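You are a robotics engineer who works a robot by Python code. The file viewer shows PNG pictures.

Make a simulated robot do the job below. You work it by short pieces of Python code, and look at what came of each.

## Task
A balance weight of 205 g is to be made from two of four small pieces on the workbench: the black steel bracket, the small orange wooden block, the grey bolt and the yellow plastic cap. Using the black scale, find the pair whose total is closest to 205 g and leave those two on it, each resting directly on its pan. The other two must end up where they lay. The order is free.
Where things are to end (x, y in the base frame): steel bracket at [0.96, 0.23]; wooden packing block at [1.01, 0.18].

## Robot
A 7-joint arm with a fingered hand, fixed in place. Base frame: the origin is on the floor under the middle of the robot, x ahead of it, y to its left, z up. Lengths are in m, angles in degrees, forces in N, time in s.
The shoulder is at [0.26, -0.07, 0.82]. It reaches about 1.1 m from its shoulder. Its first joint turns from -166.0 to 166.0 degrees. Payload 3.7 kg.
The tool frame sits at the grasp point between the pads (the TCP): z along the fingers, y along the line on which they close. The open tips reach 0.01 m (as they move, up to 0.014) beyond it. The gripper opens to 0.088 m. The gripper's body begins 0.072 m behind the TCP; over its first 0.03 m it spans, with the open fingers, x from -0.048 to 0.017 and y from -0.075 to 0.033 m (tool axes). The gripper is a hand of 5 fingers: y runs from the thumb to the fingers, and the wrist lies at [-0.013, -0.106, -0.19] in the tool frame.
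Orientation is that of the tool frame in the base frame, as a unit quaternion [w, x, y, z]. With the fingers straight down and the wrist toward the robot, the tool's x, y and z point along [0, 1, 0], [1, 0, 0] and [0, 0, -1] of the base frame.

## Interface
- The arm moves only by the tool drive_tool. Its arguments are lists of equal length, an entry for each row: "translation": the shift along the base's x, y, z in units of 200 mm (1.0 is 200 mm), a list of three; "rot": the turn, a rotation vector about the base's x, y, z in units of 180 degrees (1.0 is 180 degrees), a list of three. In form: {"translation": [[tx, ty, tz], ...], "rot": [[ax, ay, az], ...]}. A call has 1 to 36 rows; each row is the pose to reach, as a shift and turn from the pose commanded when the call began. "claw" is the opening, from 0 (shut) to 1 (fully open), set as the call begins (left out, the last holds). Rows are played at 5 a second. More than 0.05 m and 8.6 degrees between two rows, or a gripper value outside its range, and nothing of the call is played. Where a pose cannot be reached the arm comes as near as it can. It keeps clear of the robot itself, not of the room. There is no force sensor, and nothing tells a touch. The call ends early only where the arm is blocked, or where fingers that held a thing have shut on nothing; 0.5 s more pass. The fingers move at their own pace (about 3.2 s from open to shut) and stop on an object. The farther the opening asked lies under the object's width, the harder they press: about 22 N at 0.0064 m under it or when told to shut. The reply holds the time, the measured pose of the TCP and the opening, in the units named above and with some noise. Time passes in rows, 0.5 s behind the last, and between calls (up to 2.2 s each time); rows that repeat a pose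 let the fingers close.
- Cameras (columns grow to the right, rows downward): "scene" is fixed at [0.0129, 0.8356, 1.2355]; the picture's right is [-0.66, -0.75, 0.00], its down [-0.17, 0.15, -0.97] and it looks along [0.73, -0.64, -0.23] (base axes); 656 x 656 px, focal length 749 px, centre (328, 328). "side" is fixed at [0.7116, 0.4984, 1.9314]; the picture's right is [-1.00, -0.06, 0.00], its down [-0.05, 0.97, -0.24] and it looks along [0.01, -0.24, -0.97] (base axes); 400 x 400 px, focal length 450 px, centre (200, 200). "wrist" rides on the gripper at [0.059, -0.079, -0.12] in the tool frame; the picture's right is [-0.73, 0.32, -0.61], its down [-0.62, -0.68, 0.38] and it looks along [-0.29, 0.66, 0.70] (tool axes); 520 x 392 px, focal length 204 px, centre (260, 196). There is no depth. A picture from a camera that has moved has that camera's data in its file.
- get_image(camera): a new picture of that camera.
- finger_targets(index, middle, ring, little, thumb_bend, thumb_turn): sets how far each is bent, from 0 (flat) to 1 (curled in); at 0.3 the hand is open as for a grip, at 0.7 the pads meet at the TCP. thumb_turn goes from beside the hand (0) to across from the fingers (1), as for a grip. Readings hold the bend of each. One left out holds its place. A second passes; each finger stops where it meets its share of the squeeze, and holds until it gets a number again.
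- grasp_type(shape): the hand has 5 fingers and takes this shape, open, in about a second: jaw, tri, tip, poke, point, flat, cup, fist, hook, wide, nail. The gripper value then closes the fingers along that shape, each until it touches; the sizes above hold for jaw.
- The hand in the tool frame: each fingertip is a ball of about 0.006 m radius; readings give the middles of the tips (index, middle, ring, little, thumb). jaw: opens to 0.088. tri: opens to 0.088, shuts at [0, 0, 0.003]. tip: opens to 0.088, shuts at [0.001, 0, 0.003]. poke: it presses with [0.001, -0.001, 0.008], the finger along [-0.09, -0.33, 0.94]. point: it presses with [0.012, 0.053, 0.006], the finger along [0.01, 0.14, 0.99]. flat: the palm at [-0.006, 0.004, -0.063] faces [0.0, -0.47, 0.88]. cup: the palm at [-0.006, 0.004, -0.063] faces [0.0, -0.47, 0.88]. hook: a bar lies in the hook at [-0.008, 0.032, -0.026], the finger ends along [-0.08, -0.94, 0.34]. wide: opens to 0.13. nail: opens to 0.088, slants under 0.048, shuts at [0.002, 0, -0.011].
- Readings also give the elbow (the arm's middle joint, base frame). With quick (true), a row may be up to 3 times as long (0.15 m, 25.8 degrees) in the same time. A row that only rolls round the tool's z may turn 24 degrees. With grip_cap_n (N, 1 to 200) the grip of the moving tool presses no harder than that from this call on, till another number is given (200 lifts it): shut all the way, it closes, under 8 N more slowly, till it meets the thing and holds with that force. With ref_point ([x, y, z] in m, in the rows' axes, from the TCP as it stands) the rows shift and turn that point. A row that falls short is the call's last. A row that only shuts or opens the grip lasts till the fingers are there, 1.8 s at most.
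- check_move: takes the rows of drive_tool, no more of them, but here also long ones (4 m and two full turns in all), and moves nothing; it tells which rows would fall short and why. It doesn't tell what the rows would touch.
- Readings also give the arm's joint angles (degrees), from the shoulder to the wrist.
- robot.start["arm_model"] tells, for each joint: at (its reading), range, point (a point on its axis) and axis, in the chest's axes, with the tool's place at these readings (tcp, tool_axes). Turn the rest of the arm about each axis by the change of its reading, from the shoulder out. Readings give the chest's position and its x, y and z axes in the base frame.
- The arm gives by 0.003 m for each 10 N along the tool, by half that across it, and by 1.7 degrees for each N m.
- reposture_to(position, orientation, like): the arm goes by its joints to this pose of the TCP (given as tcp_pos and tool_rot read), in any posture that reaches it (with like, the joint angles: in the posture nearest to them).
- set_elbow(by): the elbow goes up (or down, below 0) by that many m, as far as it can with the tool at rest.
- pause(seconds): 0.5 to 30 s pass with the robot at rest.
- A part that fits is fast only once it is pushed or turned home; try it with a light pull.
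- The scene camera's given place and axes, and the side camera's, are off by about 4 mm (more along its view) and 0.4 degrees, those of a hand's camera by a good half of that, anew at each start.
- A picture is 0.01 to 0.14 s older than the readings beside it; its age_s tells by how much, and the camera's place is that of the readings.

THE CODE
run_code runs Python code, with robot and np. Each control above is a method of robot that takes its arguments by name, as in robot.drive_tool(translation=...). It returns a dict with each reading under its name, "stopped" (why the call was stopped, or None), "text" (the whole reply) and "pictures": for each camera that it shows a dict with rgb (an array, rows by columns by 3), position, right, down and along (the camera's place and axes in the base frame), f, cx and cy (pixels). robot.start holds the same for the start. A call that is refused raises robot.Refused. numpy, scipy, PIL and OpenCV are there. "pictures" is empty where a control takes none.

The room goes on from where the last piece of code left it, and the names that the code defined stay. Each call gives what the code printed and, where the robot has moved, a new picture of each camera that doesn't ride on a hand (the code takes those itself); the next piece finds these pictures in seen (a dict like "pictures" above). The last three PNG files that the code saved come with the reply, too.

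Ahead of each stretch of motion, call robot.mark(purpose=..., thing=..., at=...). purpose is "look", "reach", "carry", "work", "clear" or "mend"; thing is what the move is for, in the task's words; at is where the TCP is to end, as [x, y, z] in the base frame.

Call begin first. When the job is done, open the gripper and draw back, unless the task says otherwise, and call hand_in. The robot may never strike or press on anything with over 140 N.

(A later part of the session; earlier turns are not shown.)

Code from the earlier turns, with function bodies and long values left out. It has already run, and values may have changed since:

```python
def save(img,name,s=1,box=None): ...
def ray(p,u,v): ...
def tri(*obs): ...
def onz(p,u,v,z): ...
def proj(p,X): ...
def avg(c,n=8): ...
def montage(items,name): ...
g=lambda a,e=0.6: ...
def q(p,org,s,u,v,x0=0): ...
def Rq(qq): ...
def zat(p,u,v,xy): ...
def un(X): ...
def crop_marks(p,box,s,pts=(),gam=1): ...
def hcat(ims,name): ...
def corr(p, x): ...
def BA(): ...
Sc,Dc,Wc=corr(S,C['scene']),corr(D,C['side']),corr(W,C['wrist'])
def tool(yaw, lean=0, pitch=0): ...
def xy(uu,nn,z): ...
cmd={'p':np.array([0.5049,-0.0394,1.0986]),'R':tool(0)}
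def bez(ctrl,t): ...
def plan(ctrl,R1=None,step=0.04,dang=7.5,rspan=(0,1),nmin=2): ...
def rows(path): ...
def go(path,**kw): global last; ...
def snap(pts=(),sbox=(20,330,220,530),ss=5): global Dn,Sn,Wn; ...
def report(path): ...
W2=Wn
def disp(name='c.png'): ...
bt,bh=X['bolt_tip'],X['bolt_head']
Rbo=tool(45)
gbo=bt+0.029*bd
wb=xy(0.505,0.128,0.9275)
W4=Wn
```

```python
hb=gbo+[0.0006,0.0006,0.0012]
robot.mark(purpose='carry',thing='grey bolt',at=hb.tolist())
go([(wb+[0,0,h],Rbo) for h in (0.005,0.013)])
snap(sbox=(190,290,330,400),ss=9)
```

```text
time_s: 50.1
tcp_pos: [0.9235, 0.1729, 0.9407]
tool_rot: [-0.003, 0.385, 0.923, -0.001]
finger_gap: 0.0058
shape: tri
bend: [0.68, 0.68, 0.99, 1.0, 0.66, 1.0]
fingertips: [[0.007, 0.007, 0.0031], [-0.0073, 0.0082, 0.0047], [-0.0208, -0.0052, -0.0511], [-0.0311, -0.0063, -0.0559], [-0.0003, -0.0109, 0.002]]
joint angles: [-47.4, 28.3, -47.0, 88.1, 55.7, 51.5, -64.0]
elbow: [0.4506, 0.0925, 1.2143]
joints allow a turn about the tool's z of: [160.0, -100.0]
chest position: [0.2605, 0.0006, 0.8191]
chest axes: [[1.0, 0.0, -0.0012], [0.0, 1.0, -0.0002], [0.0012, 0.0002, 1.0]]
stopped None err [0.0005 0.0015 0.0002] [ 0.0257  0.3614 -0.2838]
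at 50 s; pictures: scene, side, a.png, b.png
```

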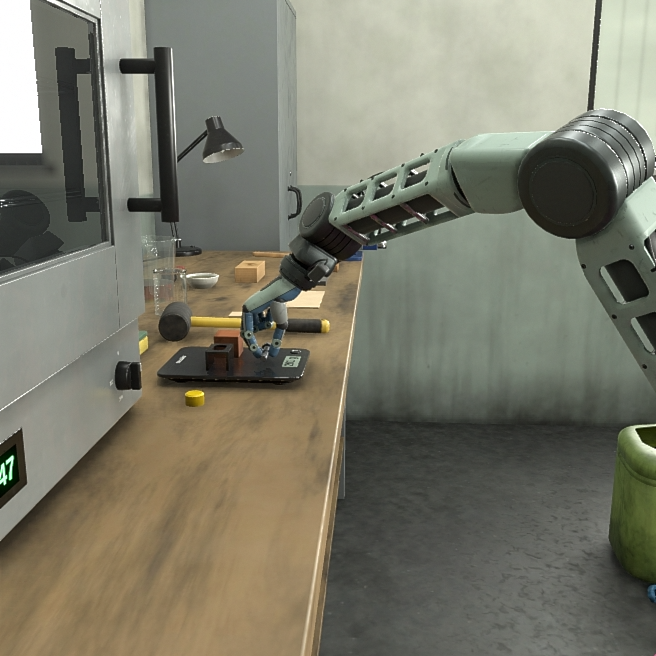

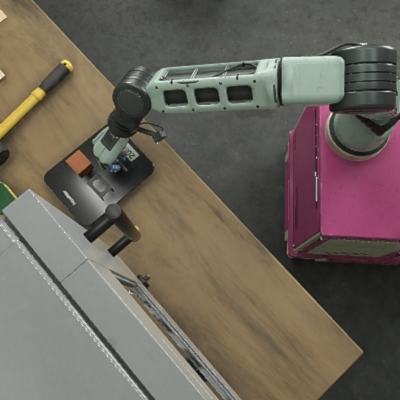

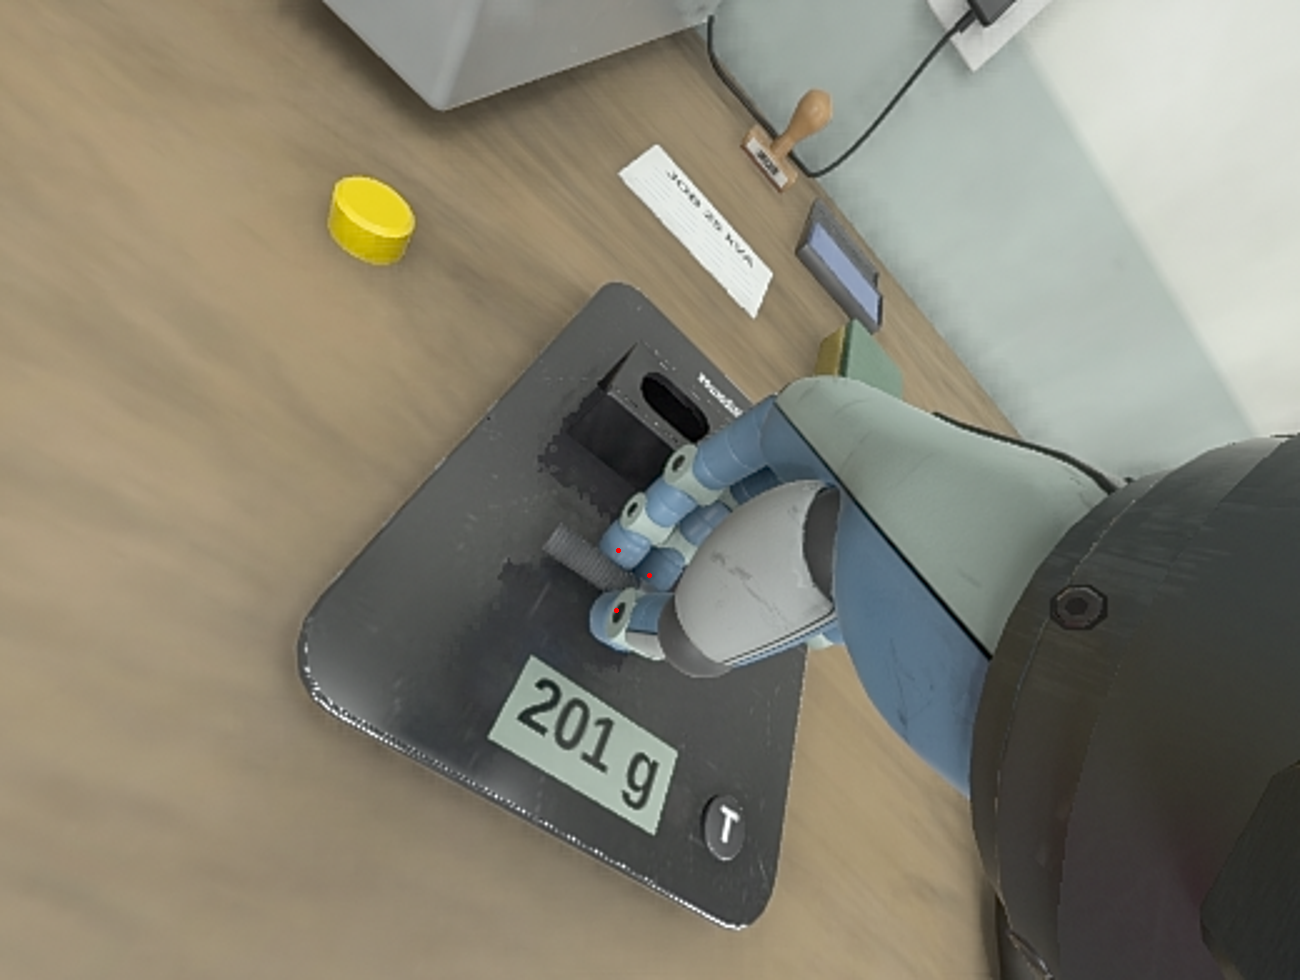

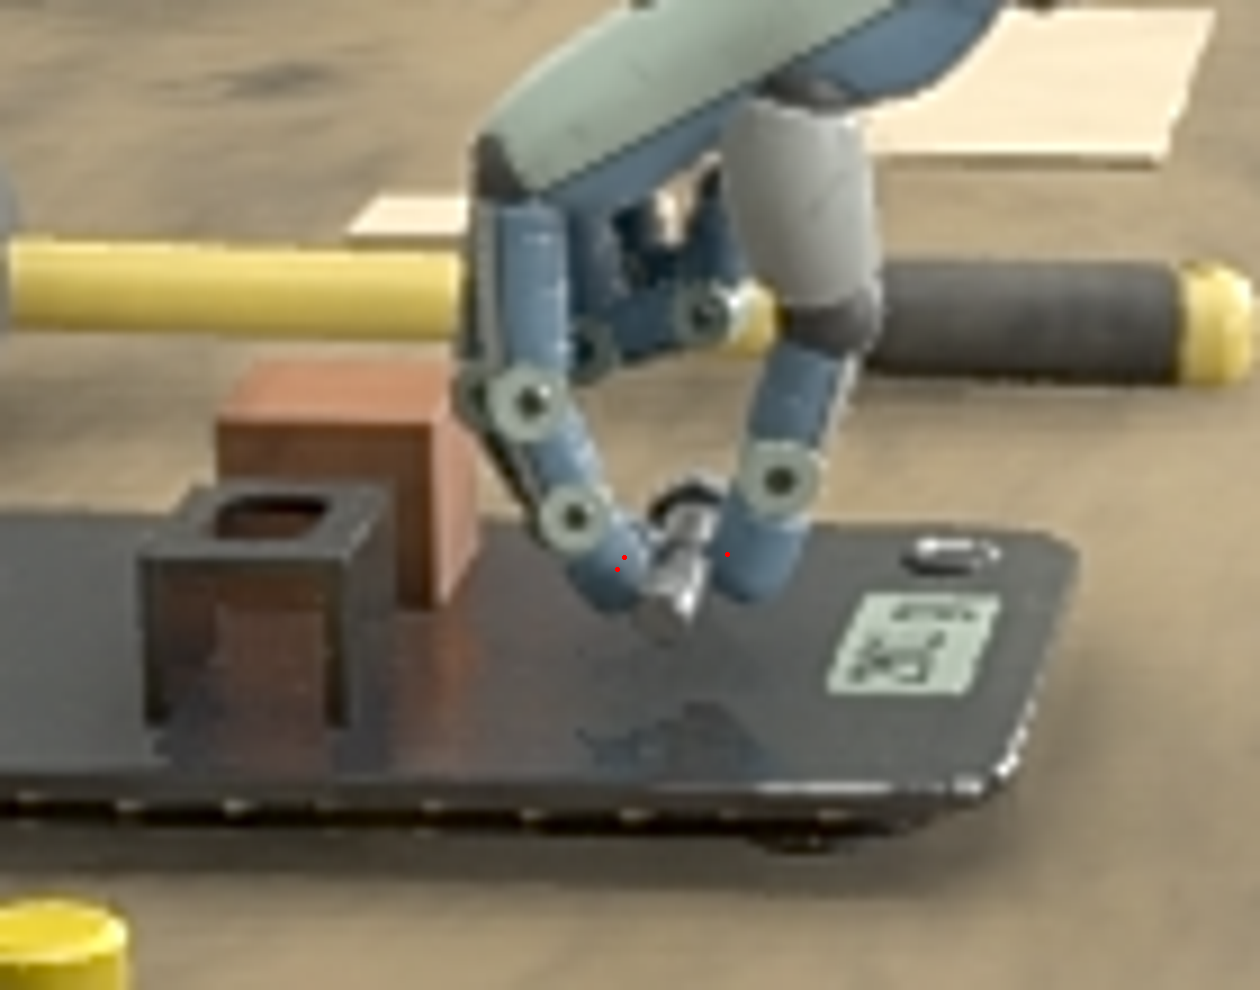

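```python
hb=gbo+[0.0004,0.0010,0.0018]
path=plan([xy(.49,.124,.953),xy(.40,.122,.95),xy(.33,.10,.95),hb+[0,0,0.03],hb+[0,0,0.010]],step=0.03)+[(hb+[0,0,h],Rbo) for h in (0.004,0.001,0)]
report(path)
robot.mark(purpose='carry',thing='grey bolt',at=hb.tolist())
go(path)
snap([bt,bh],sbox=(260,270,370,380),ss=10)
```

```text
[0.4945 0.1264 0.9446] maxn 0.170 minz 0.934 wrist [0.4813 0.0204 1.1346] to handle 0.297 cam [0.5533 0.0473 1.0646]
[0.4767 0.1244 0.9473] maxn 0.168 minz 0.936 wrist [0.4634 0.0185 1.1373] to handle 0.312 cam [0.5355 0.0453 1.0673]
[0.4537 0.1215 0.9488] maxn 0.166 minz 0.938 wrist [0.4404 0.0155 1.1388] to handle 0.332 cam [0.5125 0.0424 1.0688]
[0.4275 0.1172 0.9493] maxn 0.161 minz 0.938 wrist [0.4142 0.0112 1.1393] to handle 0.356 cam [0.4863 0.038  1.0693]
[0.3999 0.1111 0.9489] maxn 0.155 minz 0.938 wrist [0.3866 0.0051 1.1389] to handle 0.383 cam [0.4587 0.0319 1.0689]
[0.3729 0.103  0.9475] maxn 0.147 minz 0.937 wrist [ 0.3596 -0.003   1.1375] to handle 0.410 cam [0.4317 0.0238 1.0675]
[0.3485 0.0928 0.9448] maxn 0.137 minz 0.934 wrist [ 0.3352 -0.0132  1.1348] to handle 0.436 cam [0.4073 0.0136 1.0648]
[0.3291 0.0811 0.94  ] maxn 0.125 minz 0.929 wrist [ 0.3158 -0.0249  1.13  ] to handle 0.459 cam [0.3879 0.0019 1.06  ]
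[0.3174 0.0702 0.9317] maxn 0.114 minz 0.921 wrist [ 0.3041 -0.0357  1.1217] to handle 0.475 cam [ 0.3762 -0.0089  1.0517]
[0.3148 0.0664 0.9216] maxn 0.110 minz 0.911 wrist [ 0.3015 -0.0396  1.1116] to handle 0.480 cam [ 0.3736 -0.0128  1.0416]
[0.3148 0.0664 0.9156] maxn 0.110 minz 0.905 wrist [ 0.3015 -0.0396  1.1056] to handle 0.481 cam [ 0.3736 -0.0128  1.0356]
[0.3148 0.0664 0.9126] maxn 0.110 minz 0.902 wrist [ 0.3015 -0.0396  1.1026] to handle 0.481 cam [ 0.3736 -0.0128  1.0326]
[0.3148 0.0664 0.9116] maxn 0.110 minz 0.901 wrist [ 0.3015 -0.0396  1.1016] to handle 0.481 cam [ 0.3736 -0.0128  1.0316]
time_s: 52.8
tcp_pos: [1.0119, -0.0085, 0.912]
tool_rot: [-0.003, 0.385, 0.923, -0.001]
finger_gap: 0.0045
shape: tri
bend: [0.68, 0.69, 0.99, 1.0, 0.67, 1.0]
fingertips: [[0.007, 0.007, 0.0031], [-0.0073, 0.0071, 0.0029], [-0.0208, -0.0052, -0.0511], [-0.0311, -0.0063, -0.0559], [0.0003, -0.0106, 0.0032]]
joint angles: [-24.2, 37.7, -43.5, 76.8, 63.1, 63.4, -78.1]
elbow: [0.5529, 0.0292, 1.17]
joints allow a turn about the tool's z of: [160.0, -80.0]
chest position: [0.2606, 0.0003, 0.8191]
chest axes: [[1.0, -0.0001, -0.0014], [0.0001, 1.0, 0.0001], [0.0014, -0.0001, 1.0]]
stopped None err [-0.0016 -0.0016  0.0004] [ 0.0257  0.3614 -0.2838]
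at 53 s; pictures: scene, side, a.png, b.png
```

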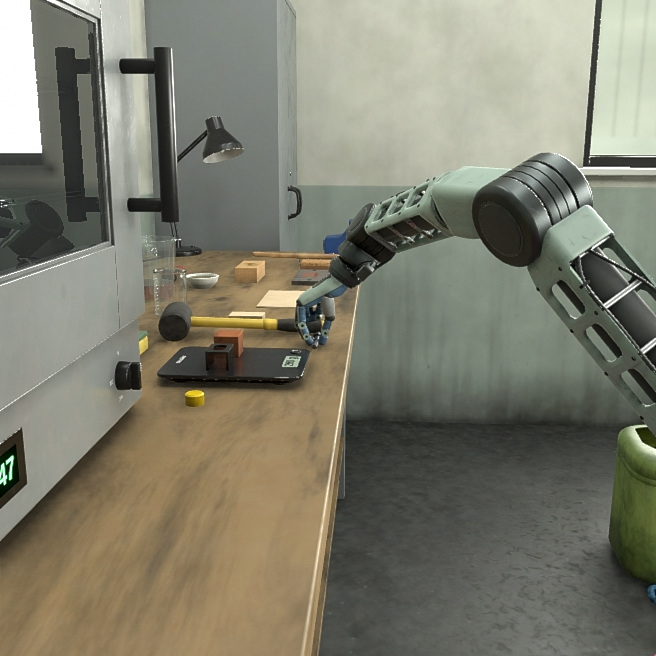

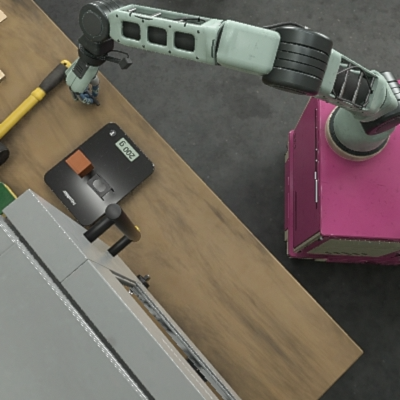

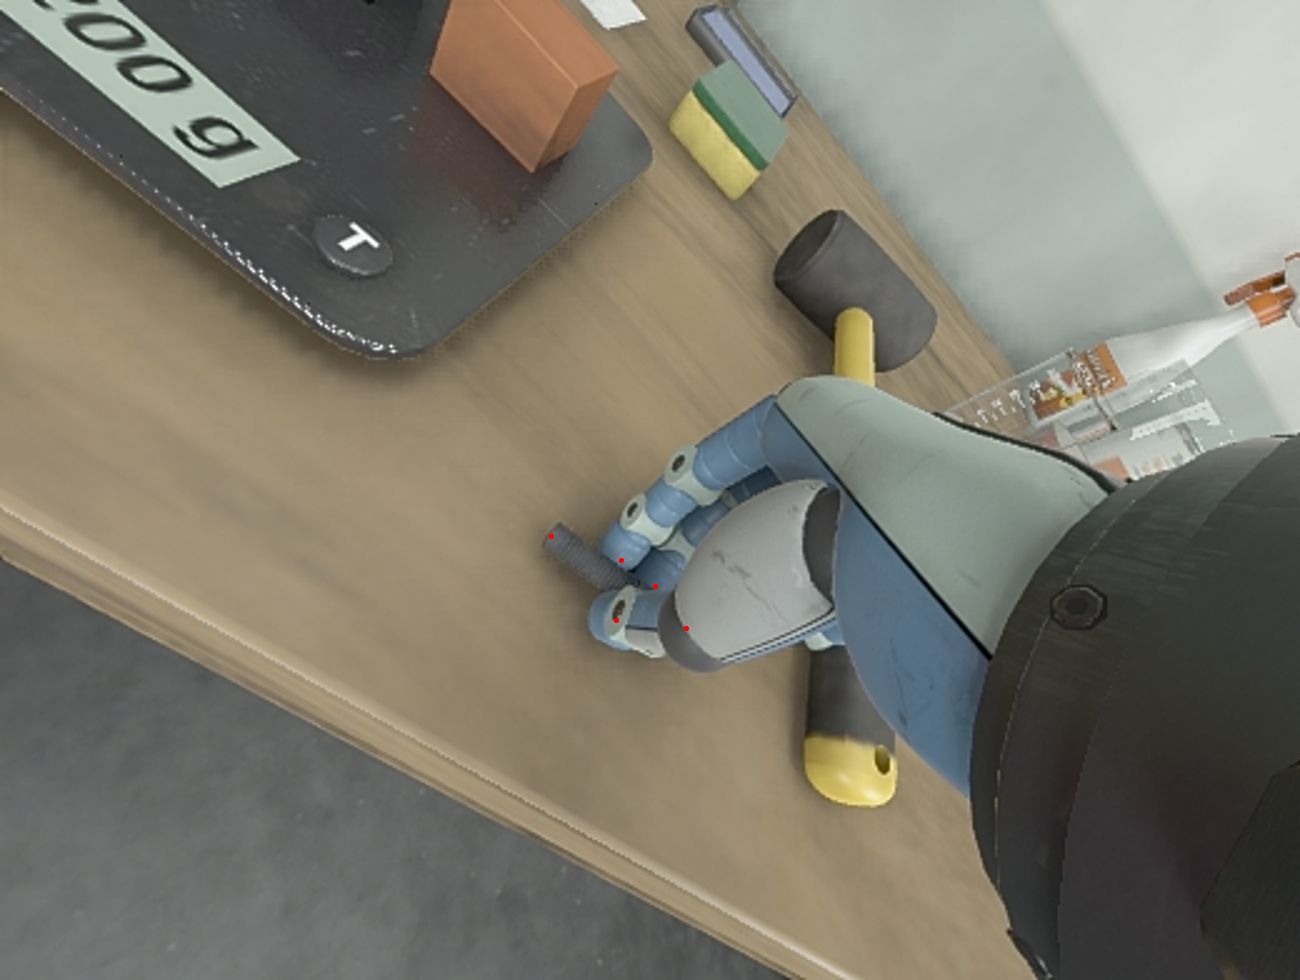

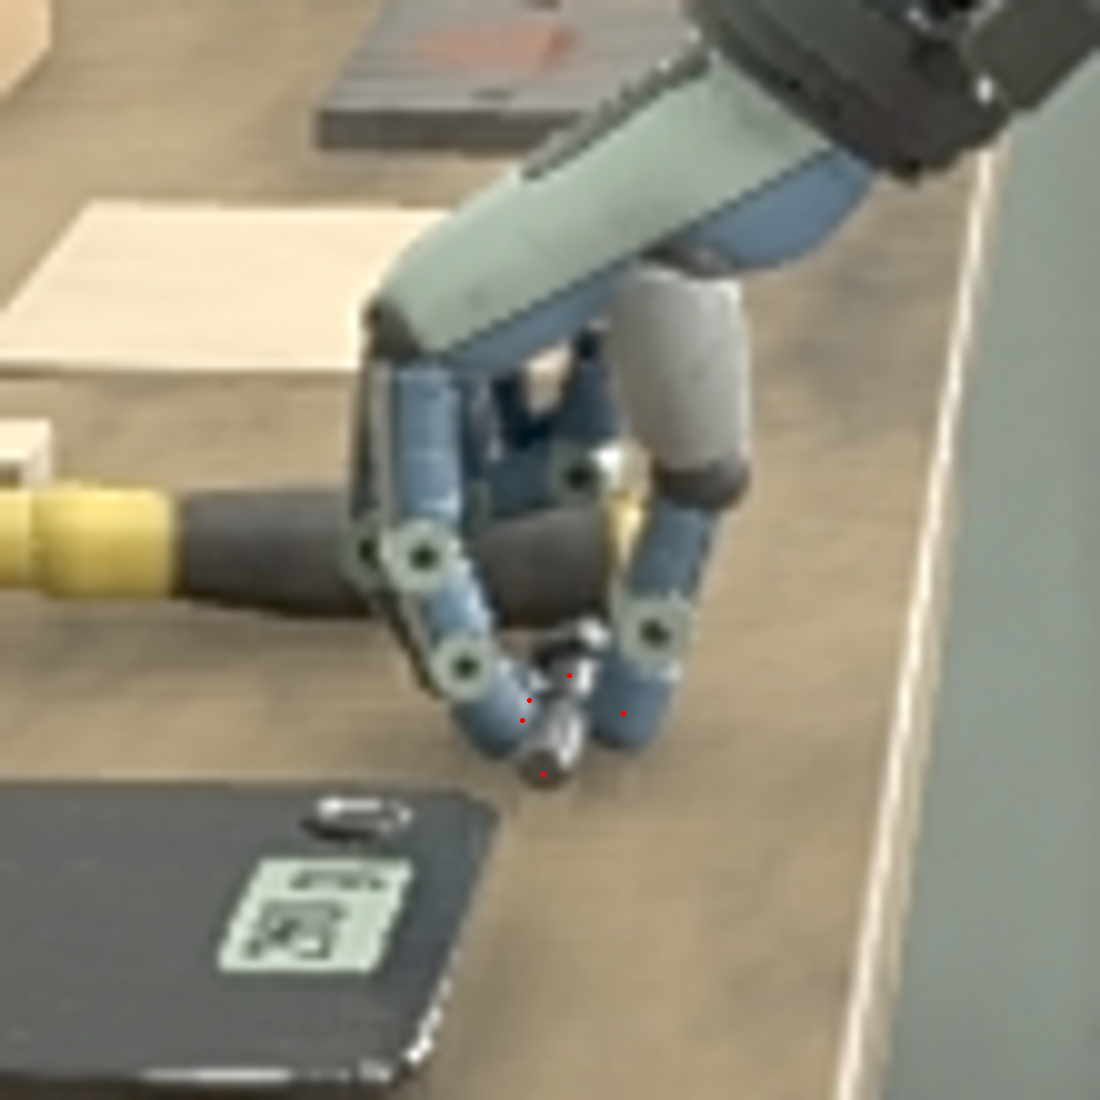

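```python
robot.mark(purpose='clear',thing='grey bolt',at=hb.tolist())
go([(hb,Rbo)],claw=0.24)
snap([bt,bh],sbox=(260,270,370,380),ss=10)
print(tri(q(Sc,(150,270),7,312,861),(W2,275/2.5,317/2.5),(W4,383/2.5,180/2.5)))
for a in [(219,312),(330,333)]: print(onz(W2,a[0]/2.5,a[1]/2.5,0.9135))
print('oven corner',un(tri((W2,381/2.5,189/2.5),(W4,452/2.5,88/2.5),q(Sc,(0,220),3,425,530))[0]))
print(zat(*q(Sc,(150,270),7,314,956),np.array([0.8795,0.324])-0.013*np.array([0.86,-0.51])))
```

```text
time_s: 54.1
tcp_pos: [1.0125, -0.0073, 0.9116]
tool_rot: [-0.003, 0.385, 0.923, -0.001]
finger_gap: 0.0209
shape: tri
bend: [0.6, 0.6, 0.96, 0.97, 0.6, 1.0]
fingertips: [[0.0083, 0.0172, 0.0043], [-0.0082, 0.0155, 0.0031], [-0.0214, -0.0057, -0.0469], [-0.0306, -0.0065, -0.0529], [0.0004, -0.0169, 0.0016]]
joint angles: [-24.2, 37.7, -43.6, 76.8, 63.0, 63.4, -78.0]
elbow: [0.5529, 0.0292, 1.17]
joints allow a turn about the tool's z of: [160.0, -80.0]
chest position: [0.2606, 0.0003, 0.8191]
chest axes: [[1.0, 0.0, -0.0013], [0.0, 1.0, 0.0001], [0.0013, -0.0001, 1.0]]
stopped None err [-0.001  -0.0004 -0.    ] [ 0.0257  0.3614 -0.2838]
(array([0.8781, 0.3252, 0.9154]), [0.0005, 0.0004, 0.0002])
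[0.8662 0.3254 0.9135]
[0.8922 0.3244 0.9135]
oven corner [0.6666 0.273  0.9167]
[0.8684 0.3308 0.8992]
at 54 s; pictures: scene, side, a.png, b.png
```

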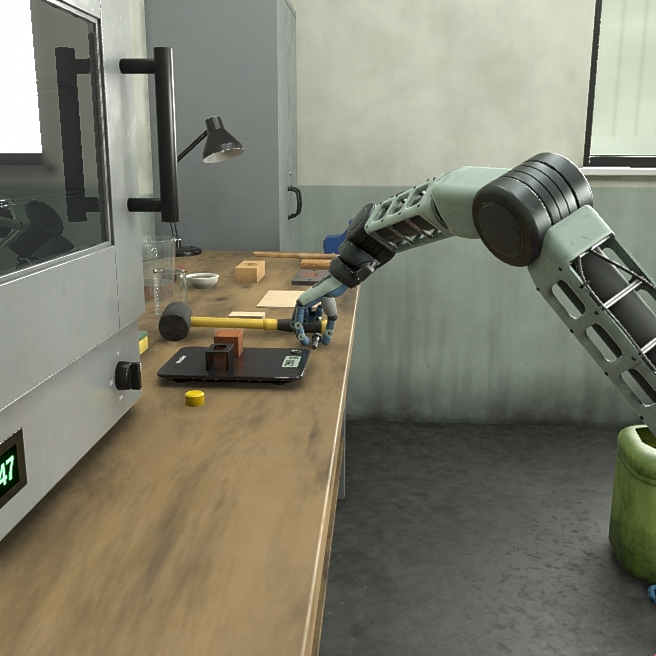

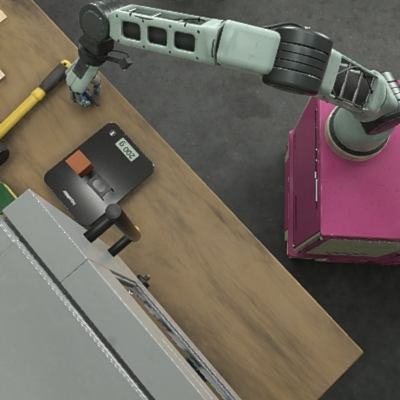

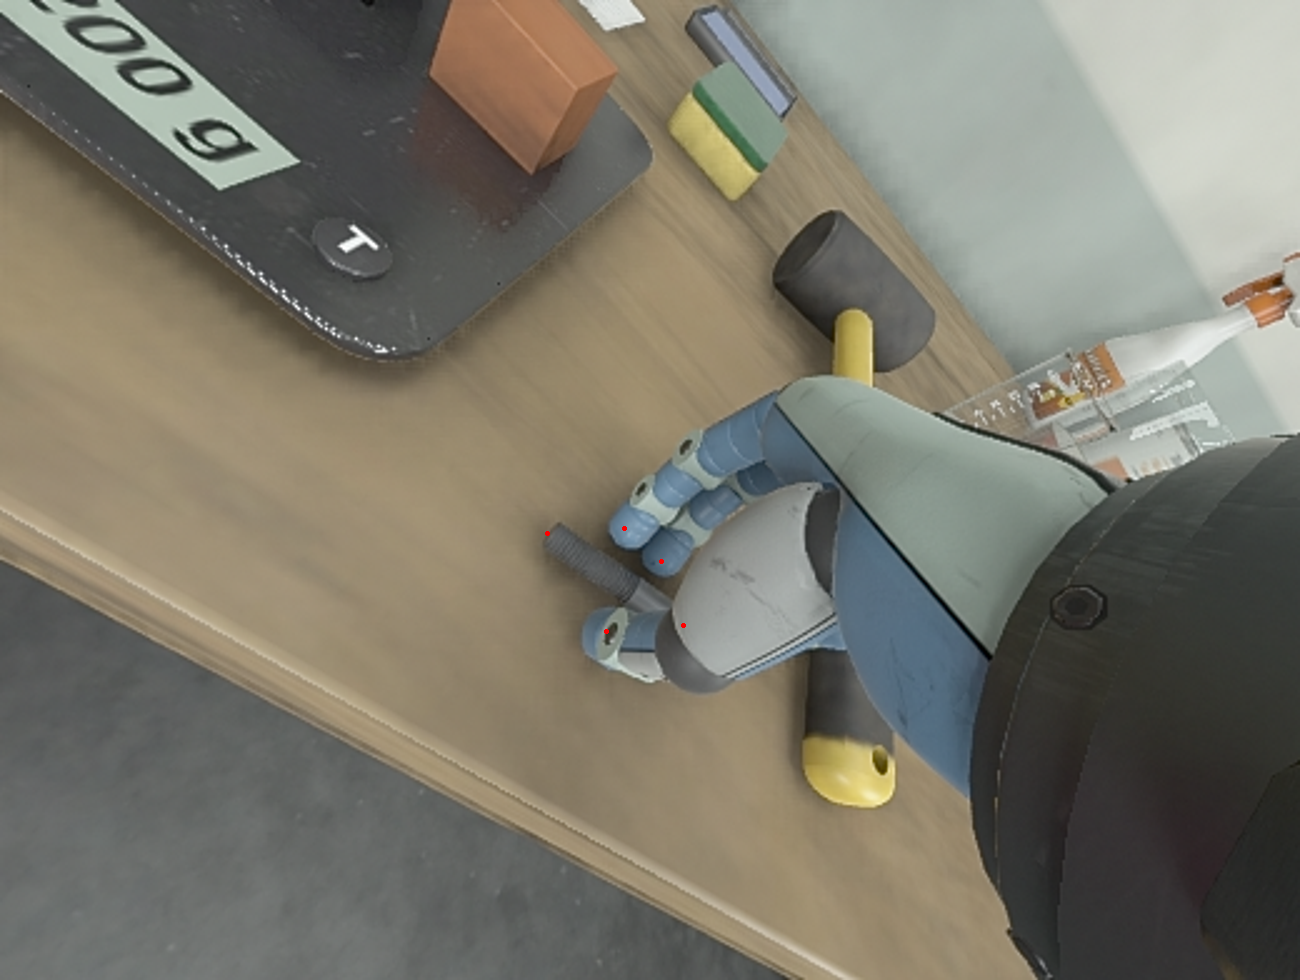

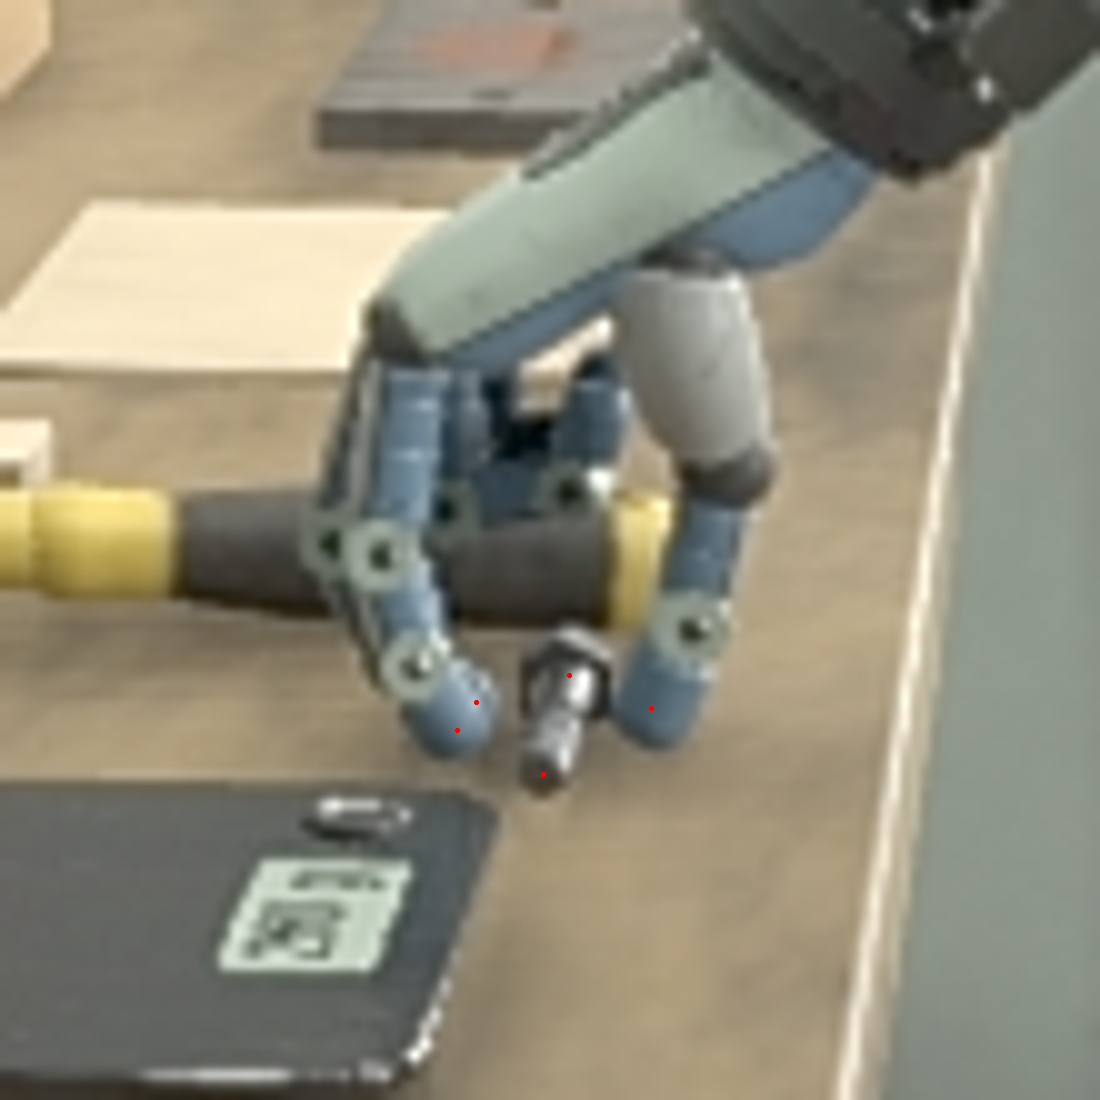

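```python
gc=np.array([0.8792,0.3250,0.9115]);Rc=tool(30)
hv=gc+[0,0,0.022]
p0=cmd['p']
path=plan([p0+[0,0,0.07],xy(.34,.07,1.0),xy(.56,.08,0.99),xy(.64,.15,0.99),gc+[0,0,0.065],hv],Rc,step=0.036,rspan=(.2,.8))
report(path)
t=robot.check_move(**rows(path))['text'];print(t)
if t.startswith('every row'):
    robot.mark(purpose='reach',thing='yellow plastic cap',at=gc.tolist())
    go(path,claw=0.46)
    snap([[0.8785,0.325,0.915]],sbox=(120,300,270,430),ss=8)
```

```text
[0.3153 0.0664 0.9243] maxn 0.110 minz 0.913 wrist [ 0.302  -0.0395  1.1143] to handle 0.479 cam [ 0.3741 -0.0127  1.0443]
[0.3193 0.0668 0.9423] maxn 0.111 minz 0.931 wrist [ 0.3061 -0.0391  1.1323] to handle 0.475 cam [ 0.3781 -0.0123  1.0623]
[0.3335 0.0683 0.9606] maxn 0.112 minz 0.950 wrist [ 0.3202 -0.0376  1.1506] to handle 0.461 cam [ 0.3923 -0.0108  1.0806]
[0.3578 0.0714 0.9731] maxn 0.115 minz 0.962 wrist [ 0.3445 -0.0346  1.1631] to handle 0.439 cam [ 0.4166 -0.0078  1.0931]
[0.3874 0.0759 0.9806] maxn 0.120 minz 0.970 wrist [ 0.3769 -0.0304  1.1706] to handle 0.410 cam [ 0.4483 -0.0017  1.1006]
[0.42  0.082 0.985] maxn 0.126 minz 0.974 wrist [ 0.4131 -0.0246  1.175 ] to handle 0.378 cam [0.4834 0.0065 1.105 ]
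[0.4541 0.0898 0.9874] maxn 0.134 minz 0.976 wrist [ 0.4509 -0.0169  1.1774] to handle 0.344 cam [0.5201 0.0166 1.1074]
[0.4887 0.0994 0.9883] maxn 0.144 minz 0.977 wrist [ 0.4894 -0.0074  1.1783] to handle 0.309 cam [0.5573 0.0286 1.1083]
[0.5227 0.111  0.9879] maxn 0.156 minz 0.977 wrist [0.5272 0.0043 1.1779] to handle 0.274 cam [0.5938 0.0427 1.1079]
[0.555  0.1246 0.9863] maxn 0.169 minz 0.975 wrist [0.5633 0.0181 1.1763] to handle 0.241 cam [0.6285 0.0588 1.1063]
[0.5844 0.1402 0.9834] maxn 0.185 minz 0.972 wrist [0.5962 0.034  1.1734] to handle 0.209 cam [0.6601 0.0769 1.1034]
[0.6096 0.1576 0.9788] maxn 0.202 minz 0.968 wrist [0.6242 0.0518 1.1688] to handle 0.179 cam [0.6868 0.0963 1.0988]
[0.6288 0.1759 0.9716] maxn 0.221 minz 0.961 wrist [0.6434 0.0702 1.1616] to handle 0.154 cam [0.7061 0.1147 1.0916]
[0.6404 0.1929 0.9606] maxn 0.237 minz 0.950 wrist [0.655  0.0871 1.1506] to handle 0.134 cam [0.7177 0.1316 1.0806]
[0.6444 0.2031 0.9459] maxn 0.248 minz 0.935 wrist [0.659  0.0973 1.1359] to handle 0.124 cam [0.7216 0.1419 1.0659]
[0.6448 0.2053 0.9335] maxn 0.250 minz 0.922 wrist [0.6594 0.0995 1.1235] to handle 0.125 cam [0.722  0.1441 1.0535]
every row is in reach
fingertips at the last pose, as now bent (base frame): [[0.889, 0.34, 0.929], [0.896, 0.326, 0.93], [0.883, 0.303, 0.98], [0.887, 0.294, 0.986], [0.863, 0.316, 0.931]]
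time_s: 58.2
tcp_pos: [0.8788, 0.3241, 0.9331]
tool_rot: [-0.001, 0.501, 0.866, 0.0]
finger_gap: 0.04
shape: tri
bend: [0.51, 0.51, 0.95, 0.96, 0.51, 1.0]
fingertips: [[0.0078, 0.0269, 0.0041], [-0.0078, 0.0261, 0.0027], [-0.021, -0.0053, -0.0471], [-0.0301, -0.0068, -0.0522], [-0.0001, -0.0273, 0.0014]]
joint angles: [-68.5, 33.1, -55.7, 87.0, 46.4, 41.0, -30.5]
elbow: [0.3896, 0.1735, 1.1987]
joints allow a turn about the tool's z of: [120.0, -120.0]
chest position: [0.2604, 0.0008, 0.8192]
chest axes: [[1.0, 0.0001, -0.0011], [-0.0001, 1.0, -0.0005], [0.0011, 0.0005, 1.0]]
stopped None err [-0.0004 -0.0009 -0.0004] [ 0.0573  0.0992 -0.1006]
at 58 s; pictures: scene, side, a.png, b.png
```

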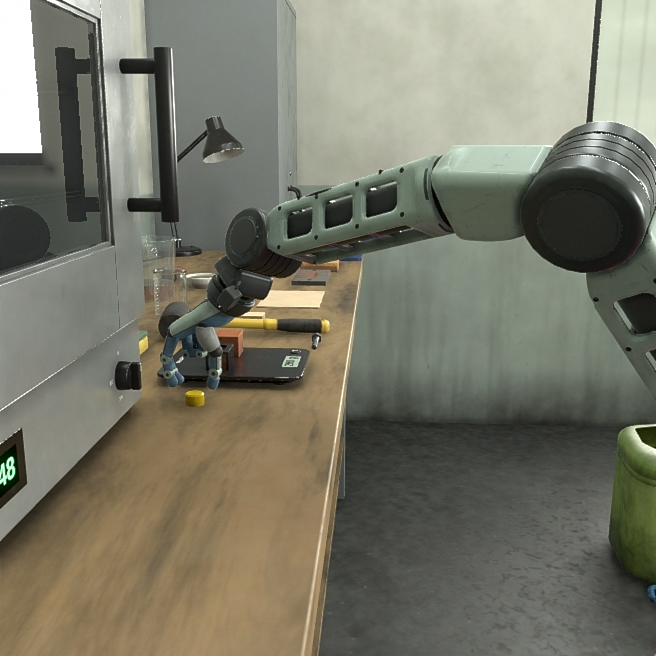

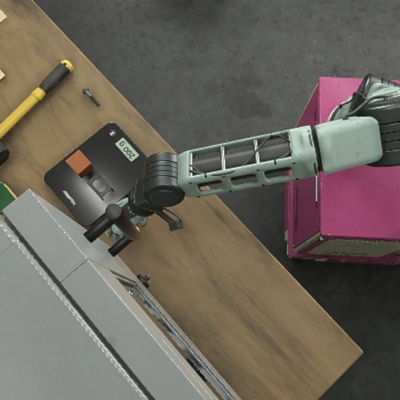

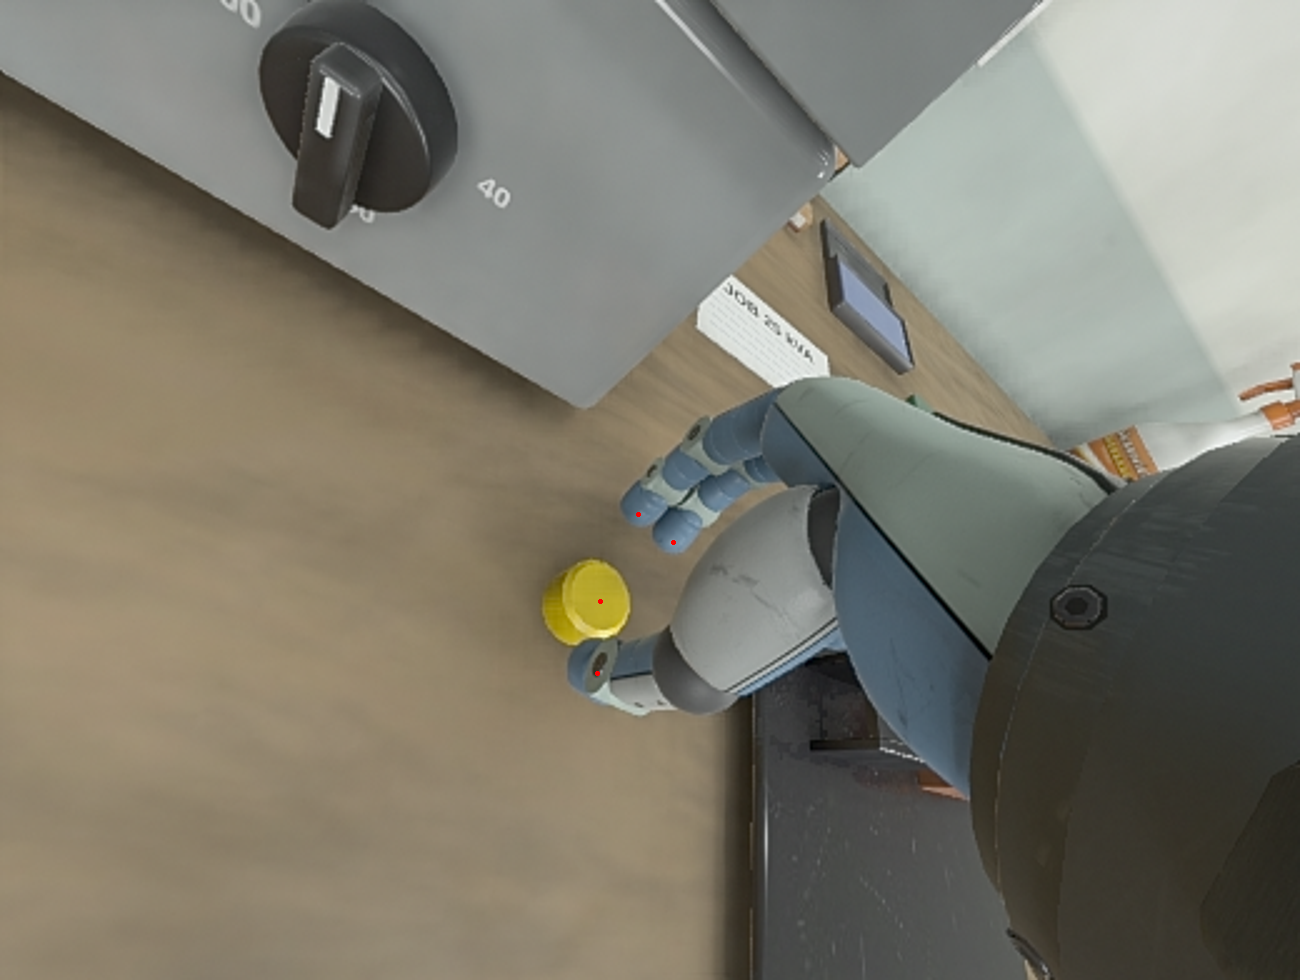

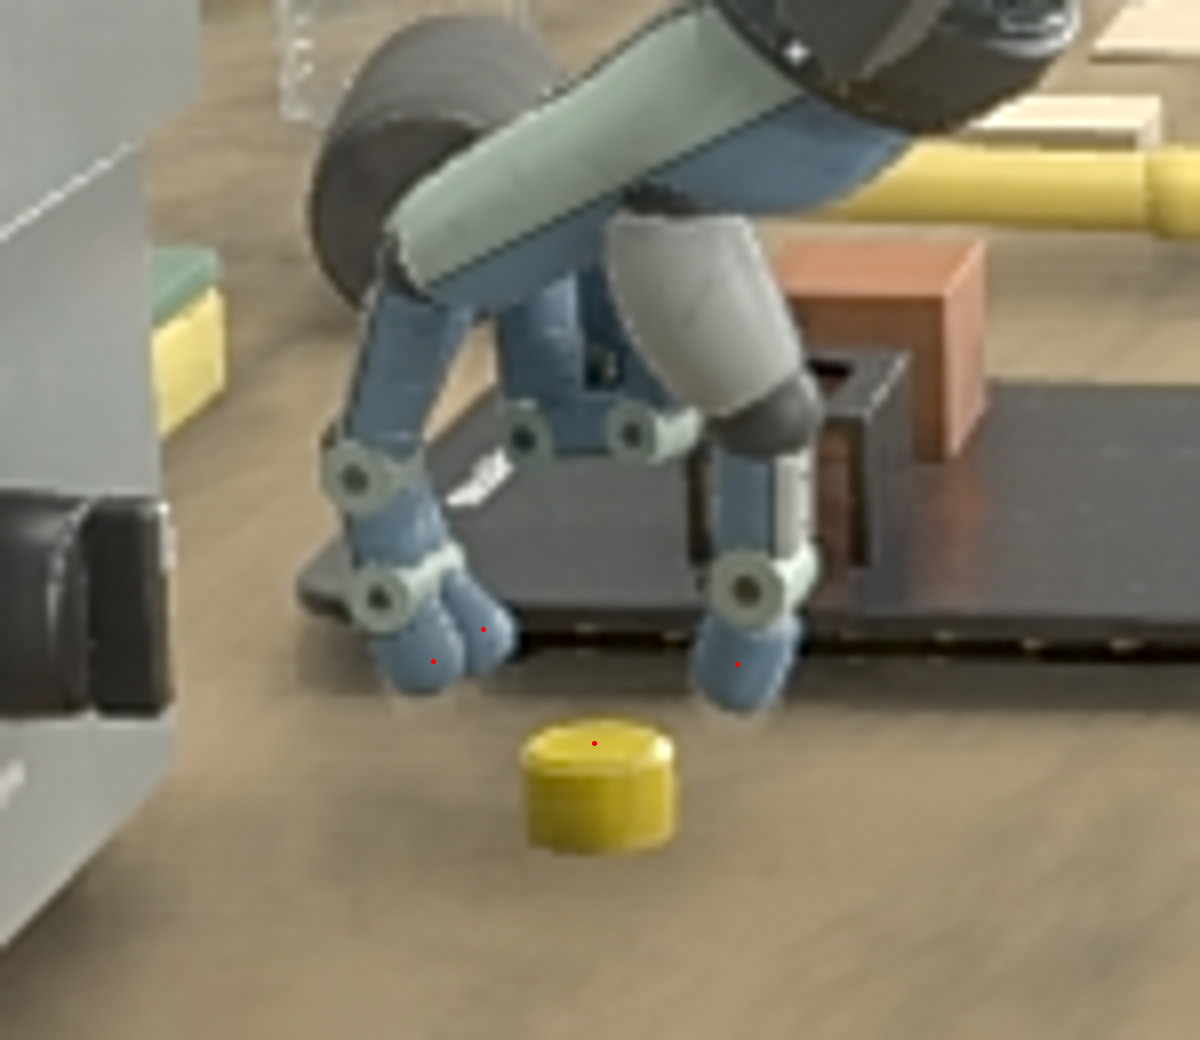

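```python
gc=np.array([0.8790,0.3250,0.9117])
go(plan([gc],step=0.009))
go([(gc,Rc)],claw=0.2,grip_cap_n=3)
snap([[0.8785,0.325,0.915]],sbox=(120,300,270,430),ss=8)
```

```text
time_s: 59.4
tcp_pos: [0.8782, 0.3241, 0.9115]
tool_rot: [-0.001, 0.501, 0.866, 0.0]
finger_gap: 0.04
shape: tri
bend: [0.51, 0.51, 0.95, 0.96, 0.51, 1.0]
fingertips: [[0.0078, 0.0269, 0.0041], [-0.0078, 0.0261, 0.0027], [-0.021, -0.0053, -0.0471], [-0.0301, -0.0068, -0.0522], [-0.0001, -0.0273, 0.0014]]
joint angles: [-67.7, 33.3, -53.9, 89.1, 47.6, 38.4, -32.2]
elbow: [0.3968, 0.1743, 1.1967]
joints allow a turn about the tool's z of: [130.0, -130.0]
chest position: [0.2604, 0.0008, 0.8192]
chest axes: [[1.0, 0.0, -0.0011], [0.0, 1.0, -0.0005], [0.0011, 0.0005, 1.0]]
stopped None err [-0.0008 -0.0009 -0.0002] [ 0.0573  0.0992 -0.1006]
time_s: 60.9
tcp_pos: [0.8782, 0.3242, 0.9117]
tool_rot: [-0.001, 0.501, 0.866, 0.0]
finger_gap: 0.0214
shape: tri
bend: [0.61, 0.62, 0.97, 0.98, 0.59, 1.0]
fingertips: [[0.0074, 0.0149, 0.0021], [-0.0077, 0.0147, 0.0031], [-0.0205, -0.0064, -0.0495], [-0.03, -0.0069, -0.0536], [0.0003, -0.0172, 0.0011]]
joint angles: [-67.8, 33.3, -53.9, 89.1, 47.6, 38.4, -32.2]
elbow: [0.3968, 0.1743, 1.1967]
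joints allow a turn about the tool's z of: [130.0, -130.0]
chest position: [0.2604, 0.0008, 0.8192]
chest axes: [[1.0, 0.0, -0.0011], [0.0, 1.0, -0.0005], [0.0011, 0.0005, 1.0]]
stopped None err [-0.0008 -0.0008  0.    ] [ 0.0573  0.0992 -0.1006]
at 61 s; pictures: scene, side, a.png, b.png
```

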